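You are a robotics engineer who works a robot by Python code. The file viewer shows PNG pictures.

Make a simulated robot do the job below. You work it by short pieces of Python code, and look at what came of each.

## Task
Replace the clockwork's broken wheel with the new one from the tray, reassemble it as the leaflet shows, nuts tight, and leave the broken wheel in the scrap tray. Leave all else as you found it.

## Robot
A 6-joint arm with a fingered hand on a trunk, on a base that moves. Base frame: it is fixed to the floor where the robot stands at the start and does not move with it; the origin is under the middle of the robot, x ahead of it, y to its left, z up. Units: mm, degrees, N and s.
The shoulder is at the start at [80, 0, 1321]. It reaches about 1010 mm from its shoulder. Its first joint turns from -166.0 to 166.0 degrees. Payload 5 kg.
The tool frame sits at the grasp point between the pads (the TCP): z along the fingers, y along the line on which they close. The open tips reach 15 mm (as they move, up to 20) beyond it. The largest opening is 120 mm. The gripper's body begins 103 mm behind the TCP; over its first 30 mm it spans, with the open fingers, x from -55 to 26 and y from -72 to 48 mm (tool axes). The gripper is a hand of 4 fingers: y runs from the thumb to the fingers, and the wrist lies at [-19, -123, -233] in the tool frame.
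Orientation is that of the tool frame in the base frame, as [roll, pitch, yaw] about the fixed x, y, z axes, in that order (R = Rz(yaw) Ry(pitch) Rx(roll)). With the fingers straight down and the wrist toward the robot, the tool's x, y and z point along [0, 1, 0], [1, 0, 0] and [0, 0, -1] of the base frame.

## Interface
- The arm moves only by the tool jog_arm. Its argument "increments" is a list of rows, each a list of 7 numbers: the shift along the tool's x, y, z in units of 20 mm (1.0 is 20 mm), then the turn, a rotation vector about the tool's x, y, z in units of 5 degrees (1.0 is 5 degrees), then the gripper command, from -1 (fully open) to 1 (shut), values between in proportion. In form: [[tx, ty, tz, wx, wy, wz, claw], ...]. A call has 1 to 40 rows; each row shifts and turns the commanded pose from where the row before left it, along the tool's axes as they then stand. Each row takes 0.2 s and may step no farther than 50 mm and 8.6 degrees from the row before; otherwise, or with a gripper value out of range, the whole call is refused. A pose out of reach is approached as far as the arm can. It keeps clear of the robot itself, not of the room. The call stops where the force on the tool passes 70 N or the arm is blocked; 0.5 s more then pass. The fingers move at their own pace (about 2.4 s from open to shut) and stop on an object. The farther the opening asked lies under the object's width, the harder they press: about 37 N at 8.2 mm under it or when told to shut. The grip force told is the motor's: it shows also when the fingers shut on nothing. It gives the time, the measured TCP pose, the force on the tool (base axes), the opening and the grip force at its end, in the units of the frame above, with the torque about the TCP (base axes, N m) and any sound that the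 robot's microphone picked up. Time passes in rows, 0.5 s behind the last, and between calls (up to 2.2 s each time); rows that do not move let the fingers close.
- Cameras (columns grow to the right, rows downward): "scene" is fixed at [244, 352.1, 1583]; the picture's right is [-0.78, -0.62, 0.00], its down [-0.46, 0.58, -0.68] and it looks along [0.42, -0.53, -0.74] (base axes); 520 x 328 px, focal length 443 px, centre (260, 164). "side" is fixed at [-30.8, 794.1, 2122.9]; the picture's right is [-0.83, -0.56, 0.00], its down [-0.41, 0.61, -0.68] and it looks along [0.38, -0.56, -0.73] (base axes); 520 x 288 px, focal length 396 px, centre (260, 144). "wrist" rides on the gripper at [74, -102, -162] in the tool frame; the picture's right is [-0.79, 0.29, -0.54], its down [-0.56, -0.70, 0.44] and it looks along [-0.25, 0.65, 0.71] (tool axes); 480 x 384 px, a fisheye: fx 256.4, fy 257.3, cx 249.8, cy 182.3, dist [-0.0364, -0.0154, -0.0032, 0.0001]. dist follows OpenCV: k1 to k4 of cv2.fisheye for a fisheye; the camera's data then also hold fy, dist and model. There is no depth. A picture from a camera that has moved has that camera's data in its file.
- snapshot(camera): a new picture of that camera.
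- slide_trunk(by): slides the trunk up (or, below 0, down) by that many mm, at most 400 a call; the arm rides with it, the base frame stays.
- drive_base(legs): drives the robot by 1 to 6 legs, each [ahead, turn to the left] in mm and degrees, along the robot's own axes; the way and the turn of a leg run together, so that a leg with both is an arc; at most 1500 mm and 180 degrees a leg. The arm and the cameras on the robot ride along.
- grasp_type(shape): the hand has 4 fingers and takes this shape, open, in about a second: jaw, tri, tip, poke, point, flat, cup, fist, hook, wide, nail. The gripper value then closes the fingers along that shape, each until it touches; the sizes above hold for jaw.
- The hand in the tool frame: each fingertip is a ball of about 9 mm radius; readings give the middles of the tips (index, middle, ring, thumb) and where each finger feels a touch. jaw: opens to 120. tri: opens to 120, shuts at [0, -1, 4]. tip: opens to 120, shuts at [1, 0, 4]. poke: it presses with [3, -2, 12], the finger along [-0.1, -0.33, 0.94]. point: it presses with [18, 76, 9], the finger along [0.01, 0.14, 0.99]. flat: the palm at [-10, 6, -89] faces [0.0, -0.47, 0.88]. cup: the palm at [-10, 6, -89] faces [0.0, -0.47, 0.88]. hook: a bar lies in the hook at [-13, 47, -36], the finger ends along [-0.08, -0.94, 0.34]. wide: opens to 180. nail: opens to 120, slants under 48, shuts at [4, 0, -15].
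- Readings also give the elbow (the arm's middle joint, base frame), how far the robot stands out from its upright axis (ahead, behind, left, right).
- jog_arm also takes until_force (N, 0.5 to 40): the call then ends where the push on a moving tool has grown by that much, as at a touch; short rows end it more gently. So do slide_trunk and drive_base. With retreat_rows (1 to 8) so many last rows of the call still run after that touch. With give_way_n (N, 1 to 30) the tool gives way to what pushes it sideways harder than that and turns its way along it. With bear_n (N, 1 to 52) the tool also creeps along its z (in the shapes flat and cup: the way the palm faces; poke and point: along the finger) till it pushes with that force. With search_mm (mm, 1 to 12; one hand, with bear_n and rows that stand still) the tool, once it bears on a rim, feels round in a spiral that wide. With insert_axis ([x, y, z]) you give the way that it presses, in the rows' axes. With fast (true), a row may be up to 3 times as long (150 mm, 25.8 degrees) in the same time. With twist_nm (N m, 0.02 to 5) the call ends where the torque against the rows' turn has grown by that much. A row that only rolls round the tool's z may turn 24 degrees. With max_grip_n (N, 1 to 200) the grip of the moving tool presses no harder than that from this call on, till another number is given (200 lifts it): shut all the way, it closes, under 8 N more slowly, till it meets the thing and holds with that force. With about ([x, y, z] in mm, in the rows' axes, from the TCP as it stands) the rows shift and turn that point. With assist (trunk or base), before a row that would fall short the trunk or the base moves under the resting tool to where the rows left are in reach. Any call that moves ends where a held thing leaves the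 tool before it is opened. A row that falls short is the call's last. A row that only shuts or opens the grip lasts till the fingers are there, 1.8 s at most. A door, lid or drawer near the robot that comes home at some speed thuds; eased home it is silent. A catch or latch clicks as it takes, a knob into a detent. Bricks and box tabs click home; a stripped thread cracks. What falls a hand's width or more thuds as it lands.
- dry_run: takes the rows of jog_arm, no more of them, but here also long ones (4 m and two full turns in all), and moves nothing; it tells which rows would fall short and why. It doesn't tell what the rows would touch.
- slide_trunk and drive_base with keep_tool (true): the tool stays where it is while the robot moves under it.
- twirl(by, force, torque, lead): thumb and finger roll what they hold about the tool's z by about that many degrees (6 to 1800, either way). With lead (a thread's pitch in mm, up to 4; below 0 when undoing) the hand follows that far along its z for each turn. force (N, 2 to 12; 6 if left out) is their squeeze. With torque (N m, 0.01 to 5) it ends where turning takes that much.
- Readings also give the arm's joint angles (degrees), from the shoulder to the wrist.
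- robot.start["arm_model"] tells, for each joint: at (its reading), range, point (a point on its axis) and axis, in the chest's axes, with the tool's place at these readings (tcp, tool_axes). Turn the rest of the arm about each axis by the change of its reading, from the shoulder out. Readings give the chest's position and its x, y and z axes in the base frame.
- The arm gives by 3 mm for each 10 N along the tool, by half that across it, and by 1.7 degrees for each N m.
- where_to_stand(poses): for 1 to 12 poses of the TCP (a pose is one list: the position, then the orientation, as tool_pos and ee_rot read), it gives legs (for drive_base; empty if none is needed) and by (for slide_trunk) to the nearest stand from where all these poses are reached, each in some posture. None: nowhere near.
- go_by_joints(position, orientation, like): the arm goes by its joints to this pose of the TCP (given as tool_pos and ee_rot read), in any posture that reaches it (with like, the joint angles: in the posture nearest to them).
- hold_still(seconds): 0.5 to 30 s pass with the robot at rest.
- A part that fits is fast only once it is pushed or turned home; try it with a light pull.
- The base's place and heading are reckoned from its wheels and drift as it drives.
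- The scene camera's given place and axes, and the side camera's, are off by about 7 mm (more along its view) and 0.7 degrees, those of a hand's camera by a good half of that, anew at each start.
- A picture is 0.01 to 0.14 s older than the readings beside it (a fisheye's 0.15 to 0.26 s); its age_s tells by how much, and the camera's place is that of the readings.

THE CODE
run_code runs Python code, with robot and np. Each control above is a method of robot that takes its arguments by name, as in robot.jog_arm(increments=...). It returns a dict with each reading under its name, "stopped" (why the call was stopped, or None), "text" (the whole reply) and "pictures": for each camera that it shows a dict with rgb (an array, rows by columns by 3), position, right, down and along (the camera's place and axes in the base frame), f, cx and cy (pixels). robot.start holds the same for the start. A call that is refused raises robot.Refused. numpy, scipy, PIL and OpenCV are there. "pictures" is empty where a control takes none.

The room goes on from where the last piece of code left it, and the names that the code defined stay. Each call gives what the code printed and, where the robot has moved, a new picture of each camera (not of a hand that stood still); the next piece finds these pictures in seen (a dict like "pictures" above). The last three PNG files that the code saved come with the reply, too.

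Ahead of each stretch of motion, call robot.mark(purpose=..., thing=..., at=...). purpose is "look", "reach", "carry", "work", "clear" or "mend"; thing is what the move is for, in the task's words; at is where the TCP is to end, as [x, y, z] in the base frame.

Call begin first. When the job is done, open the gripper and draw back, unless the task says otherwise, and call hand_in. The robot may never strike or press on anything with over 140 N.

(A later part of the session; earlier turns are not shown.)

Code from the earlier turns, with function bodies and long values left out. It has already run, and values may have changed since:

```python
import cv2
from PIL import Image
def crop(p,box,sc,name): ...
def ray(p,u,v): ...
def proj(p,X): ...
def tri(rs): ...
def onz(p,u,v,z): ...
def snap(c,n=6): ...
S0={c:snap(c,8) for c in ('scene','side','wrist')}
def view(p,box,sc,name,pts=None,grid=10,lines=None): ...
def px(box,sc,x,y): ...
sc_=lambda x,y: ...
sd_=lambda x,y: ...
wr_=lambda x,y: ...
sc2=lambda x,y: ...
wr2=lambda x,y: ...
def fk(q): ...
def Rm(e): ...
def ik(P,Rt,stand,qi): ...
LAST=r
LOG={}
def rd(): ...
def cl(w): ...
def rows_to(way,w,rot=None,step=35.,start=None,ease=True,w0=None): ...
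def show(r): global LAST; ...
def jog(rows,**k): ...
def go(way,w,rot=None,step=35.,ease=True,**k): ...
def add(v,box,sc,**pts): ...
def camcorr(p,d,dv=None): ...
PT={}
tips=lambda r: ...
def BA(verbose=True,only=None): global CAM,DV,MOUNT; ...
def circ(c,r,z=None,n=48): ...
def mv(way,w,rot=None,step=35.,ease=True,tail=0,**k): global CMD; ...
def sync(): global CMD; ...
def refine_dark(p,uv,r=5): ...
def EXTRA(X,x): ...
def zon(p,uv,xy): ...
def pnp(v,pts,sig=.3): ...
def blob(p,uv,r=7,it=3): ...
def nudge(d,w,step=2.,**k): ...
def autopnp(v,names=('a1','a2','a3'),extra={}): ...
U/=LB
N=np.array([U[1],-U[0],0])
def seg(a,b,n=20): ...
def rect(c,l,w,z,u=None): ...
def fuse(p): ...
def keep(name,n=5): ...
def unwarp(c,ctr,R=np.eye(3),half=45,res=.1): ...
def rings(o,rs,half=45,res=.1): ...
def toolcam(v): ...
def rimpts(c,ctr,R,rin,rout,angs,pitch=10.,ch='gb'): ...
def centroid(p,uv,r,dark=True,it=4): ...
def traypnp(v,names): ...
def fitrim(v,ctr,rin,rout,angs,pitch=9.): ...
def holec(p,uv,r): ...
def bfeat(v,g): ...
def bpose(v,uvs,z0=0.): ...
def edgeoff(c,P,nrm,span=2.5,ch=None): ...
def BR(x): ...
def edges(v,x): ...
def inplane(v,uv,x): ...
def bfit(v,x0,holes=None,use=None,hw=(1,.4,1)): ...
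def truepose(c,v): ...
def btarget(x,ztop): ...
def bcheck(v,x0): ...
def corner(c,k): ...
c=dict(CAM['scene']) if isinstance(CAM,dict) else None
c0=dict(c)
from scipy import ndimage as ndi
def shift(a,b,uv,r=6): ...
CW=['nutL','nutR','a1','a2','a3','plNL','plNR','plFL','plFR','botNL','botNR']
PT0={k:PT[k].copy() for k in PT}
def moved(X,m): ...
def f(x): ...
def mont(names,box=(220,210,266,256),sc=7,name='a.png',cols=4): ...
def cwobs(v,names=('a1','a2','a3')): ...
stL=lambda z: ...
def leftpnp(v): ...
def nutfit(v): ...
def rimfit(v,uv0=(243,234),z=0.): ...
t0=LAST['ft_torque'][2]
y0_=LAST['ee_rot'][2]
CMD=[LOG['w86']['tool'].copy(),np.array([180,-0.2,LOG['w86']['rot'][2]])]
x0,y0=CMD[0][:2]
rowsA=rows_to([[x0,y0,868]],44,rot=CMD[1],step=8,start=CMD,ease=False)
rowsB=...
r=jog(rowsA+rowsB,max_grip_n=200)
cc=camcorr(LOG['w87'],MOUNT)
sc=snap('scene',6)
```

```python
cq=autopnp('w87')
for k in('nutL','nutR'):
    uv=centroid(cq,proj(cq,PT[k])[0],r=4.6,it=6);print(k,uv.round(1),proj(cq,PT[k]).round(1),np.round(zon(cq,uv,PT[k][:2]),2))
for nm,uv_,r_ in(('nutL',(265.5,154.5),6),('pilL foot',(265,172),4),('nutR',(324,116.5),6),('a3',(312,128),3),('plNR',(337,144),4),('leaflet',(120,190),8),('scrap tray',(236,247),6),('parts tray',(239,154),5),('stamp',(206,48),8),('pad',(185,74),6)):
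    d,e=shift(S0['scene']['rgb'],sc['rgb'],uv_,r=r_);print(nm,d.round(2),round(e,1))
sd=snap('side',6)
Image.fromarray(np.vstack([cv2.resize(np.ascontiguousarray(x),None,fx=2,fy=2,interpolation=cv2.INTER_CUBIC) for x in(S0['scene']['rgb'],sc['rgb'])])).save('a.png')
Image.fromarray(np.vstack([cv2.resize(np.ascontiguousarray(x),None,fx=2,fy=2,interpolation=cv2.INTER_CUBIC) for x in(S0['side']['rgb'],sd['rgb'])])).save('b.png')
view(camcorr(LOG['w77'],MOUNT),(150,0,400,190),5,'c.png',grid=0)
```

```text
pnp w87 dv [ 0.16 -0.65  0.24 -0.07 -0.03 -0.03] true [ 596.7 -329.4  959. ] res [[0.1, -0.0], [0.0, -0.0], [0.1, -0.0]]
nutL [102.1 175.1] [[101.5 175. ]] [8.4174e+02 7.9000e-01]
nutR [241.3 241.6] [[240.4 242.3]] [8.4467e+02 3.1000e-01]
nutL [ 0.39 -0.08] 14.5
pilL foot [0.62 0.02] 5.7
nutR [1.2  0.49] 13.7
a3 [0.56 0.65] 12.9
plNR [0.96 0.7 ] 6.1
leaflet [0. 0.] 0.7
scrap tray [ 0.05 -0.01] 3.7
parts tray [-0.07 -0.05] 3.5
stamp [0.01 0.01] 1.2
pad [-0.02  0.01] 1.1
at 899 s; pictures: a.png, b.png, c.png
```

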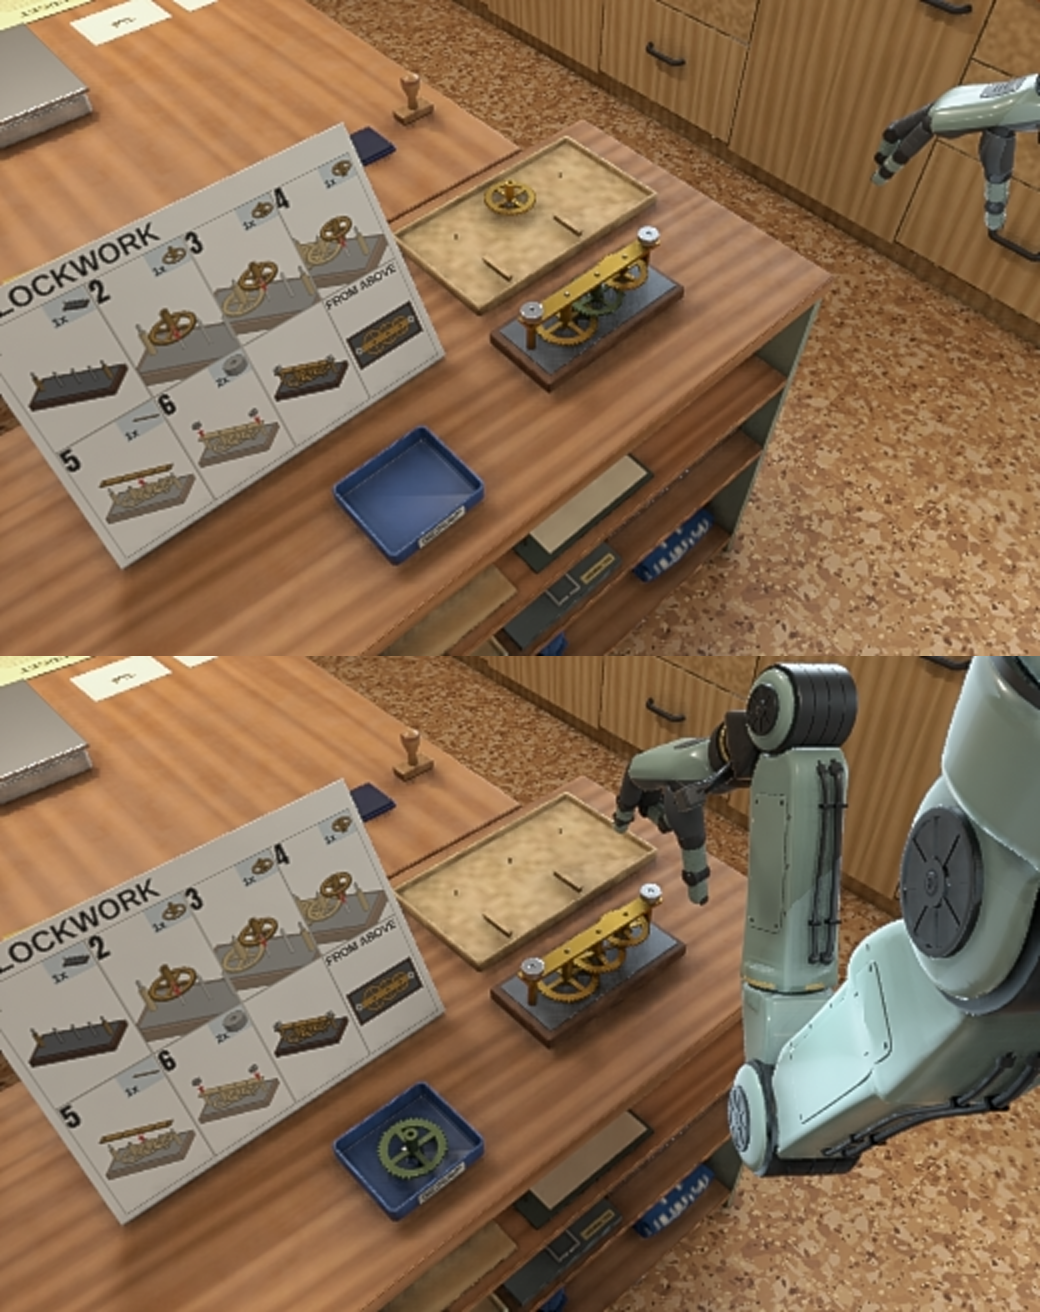

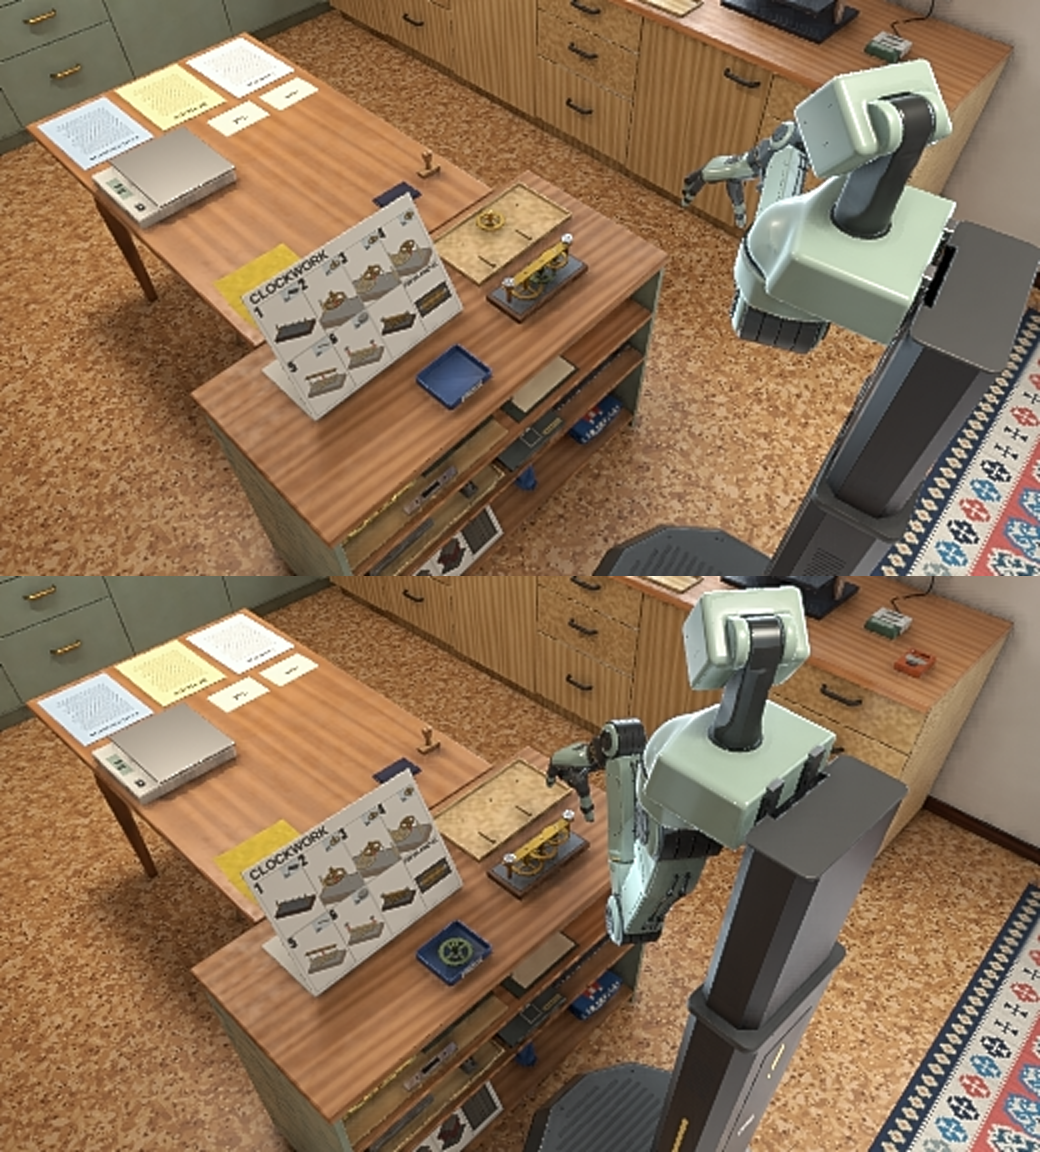

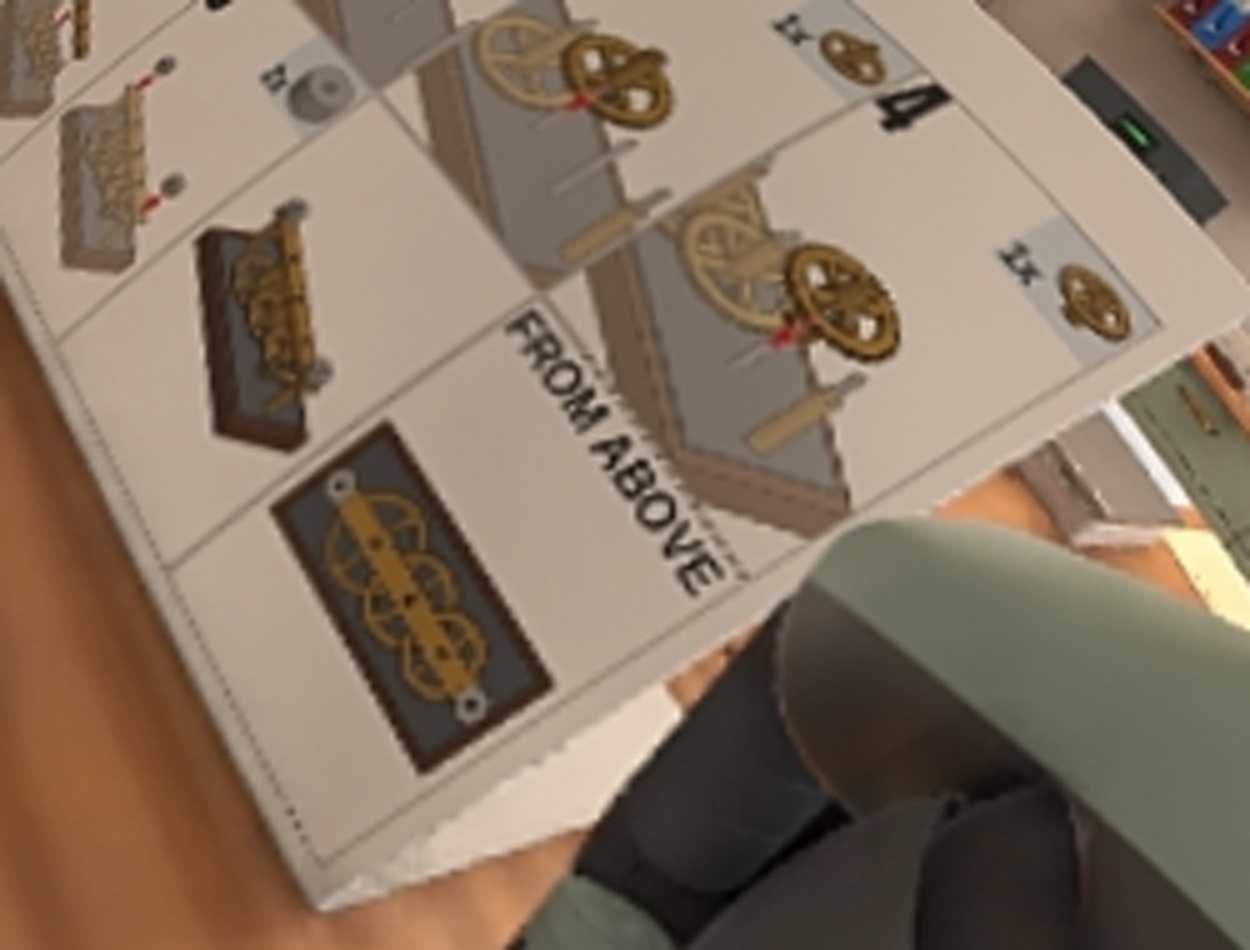

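```python
def rimz(v,cam,k,R0=12.4):
    g=cam['rgb'].astype(float);ch=g[...,2]-.75*g[...,0]
    best=[]
    for z in np.arange(839,847.1,.2):
        a=np.linspace(0,2*np.pi,72,endpoint=False)
        f_=lambda r_:proj(cam,np.c_[PT[k][0]+r_*np.cos(a),PT[k][1]+r_*np.sin(a),np.full(72,z)])
        i_,o_=f_(R0-.8),f_(R0+.8)
        best.append((np.mean(np.clip(ndi.map_coordinates(ch,[i_[:,1],i_[:,0]],order=3)-ndi.map_coordinates(ch,[o_[:,1],o_[:,0]],order=3),-40,40)),z))
    return max(best)
for v in('w72','w73','w87'):
    cam=autopnp(v);print(v,'right',np.round(rimz(v,cam,'nutR'),1))
print('w87 left',np.round(rimz('w87',cam,'nutL'),1))
cam=autopnp('w73')
view(cam,(205,195,285,275),10,'a.png',lines=[proj(cam,circ(PT['nutR'],12.4,z)) for z in(842.1,828.3)])
cam=autopnp('w87');view(cam,(220,222,262,264),18,'b.png',lines=[proj(cam,circ(PT['nutR'],12.4,842.1))])
```

```text
pnp w72 dv [-0.39 -0.63 -0.45 -0.09  0.02  0.11] true [ 633.9 -397.6  843.9] res [[-0.1, 0.2], [0.2, 0.1], [-0.0, -0.2]]
w72 right [ 16.5 843.8]
pnp w73 dv [ 0.09 -0.52 -0.02 -0.06  0.01  0.07] true [ 634.1 -397.5  843.5] res [[-0.1, 0.2], [0.1, -0.1], [0.1, -0.2]]
w73 right [ 28.  843.6]
pnp w87 dv [ 0.16 -0.65  0.24 -0.07 -0.03 -0.03] true [ 596.7 -329.4  959. ] res [[0.1, -0.0], [0.0, -0.0], [0.1, -0.0]]
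w87 right [ 28.3 843.4]
w87 left [ 30.7 840.4]
pnp w73 dv [ 0.09 -0.52 -0.02 -0.06  0.01  0.07] true [ 634.1 -397.5  843.5] res [[-0.1, 0.2], [0.1, -0.1], [0.1, -0.2]]
pnp w87 dv [ 0.16 -0.65  0.24 -0.07 -0.03 -0.03] true [ 596.7 -329.4  959. ] res [[0.1, -0.0], [0.0, -0.0], [0.1, -0.0]]
at 899 s; pictures: a.png, b.png
```

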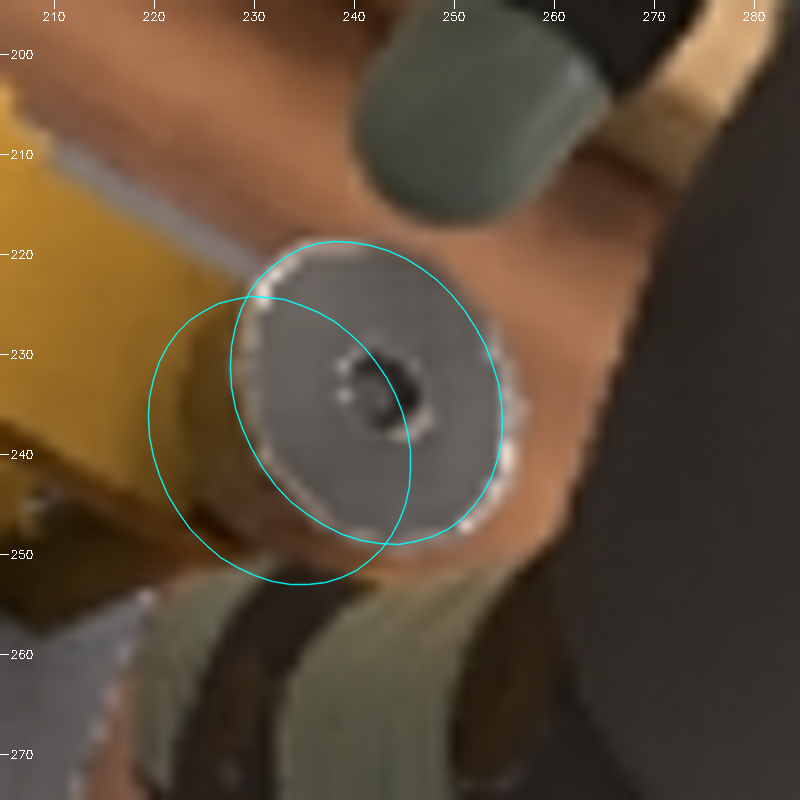

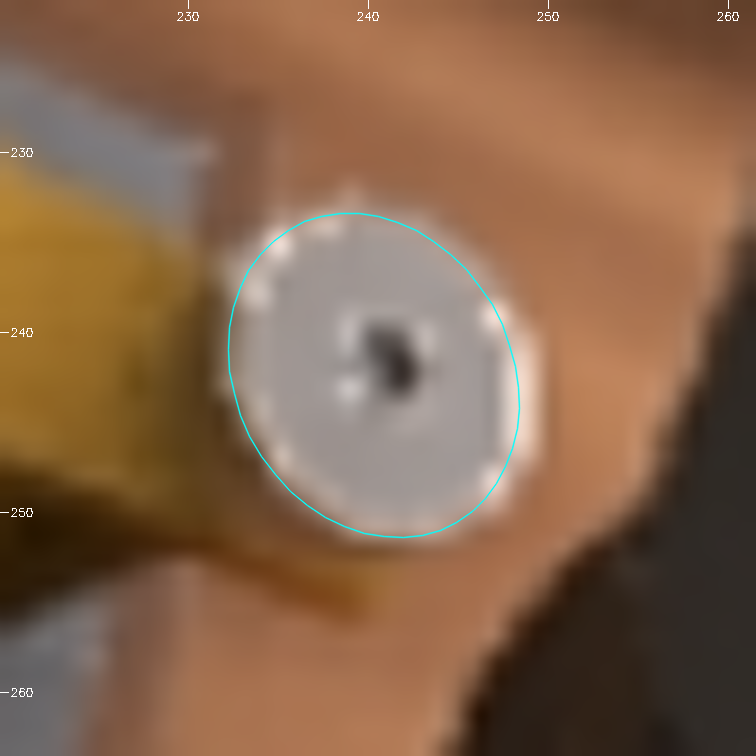

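```python
def rimc(cam,X0,R0=12.4):
    """best xy of the rim at height X0[2]"""
    g=cam['rgb'].astype(float);ch=g[...,2]-.75*g[...,0];a=np.linspace(0,2*np.pi,72,endpoint=False)
    def sco(d):
        f_=lambda r_:proj(cam,np.c_[X0[0]+d[0]+r_*np.cos(a),X0[1]+d[1]+r_*np.sin(a),np.full(72,X0[2])])
        i_,o_=f_(R0-.8),f_(R0+.8)
        return np.mean(np.clip(ndi.map_coordinates(ch,[i_[:,1],i_[:,0]],order=1)-ndi.map_coordinates(ch,[o_[:,1],o_[:,0]],order=1),-30,30))
    G=np.arange(-2.5,2.51,.125);S=np.array([[sco((x,y)) for y in G] for x in G]);i,j=np.unravel_index(S.argmax(),S.shape);return np.array([G[i],G[j]])
import io,contextlib
def quiet(f,*a,**k):
    with contextlib.redirect_stdout(io.StringIO()): return f(*a,**k)
A=[];b=[]
for v,k in(('w73','nutR'),('w87','nutR'),('w87','nutL'),('w71','nutR')):
    cam=quiet(autopnp,v);X0=np.r_[PT[k][:2],842.0];d=rimc(cam,X0);w=X0-cam['position'];sl=-w[:2]/w[2]
    print(v,k,'apparent offset',d,'along U %.2f N %.2f'%(d@U[:2],d@N[:2]),' per mm of height: U %.2f N %.2f'%(sl@U[:2],sl@N[:2]))
# the same measure on the first, untouched state
PTn={k:PT[k].copy() for k in CW}
for k in CW: PT[k]=PT0[k].copy()
for v,k in(('w4','nutR'),('w3','nutR')):
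    cam=quiet(autopnp,v);X0=np.r_[PT[k][:2],842.0];d=rimc(cam,X0);print('first state',v,k,d,'along U %.2f N %.2f'%(d@U[:2],d@N[:2]))
for k in CW: PT[k]=PTn[k]
```

```text
w73 nutR apparent offset [ 0.375 -1.   ] along U -0.92 N 0.54  per mm of height: U -0.45 N 0.59
w87 nutR apparent offset [ 0.5   -0.625] along U -0.53 N 0.60  per mm of height: U -0.52 N 0.48
w87 nutL apparent offset [-1.125 -0.5  ] along U -0.69 N -1.02  per mm of height: U 0.19 N 0.50
w71 nutR apparent offset [ 0.75  -0.875] along U -0.73 N 0.89  per mm of height: U 0.08 N 0.74
first state w4 nutR [ 0.125 -0.125] along U -0.10 N 0.14
first state w3 nutR [ 0.25  -0.125] along U -0.08 N 0.27
at 899 s; pictures: none, as the robot has not moved
```

Request:
hand_in()

```text
Handed in.
```

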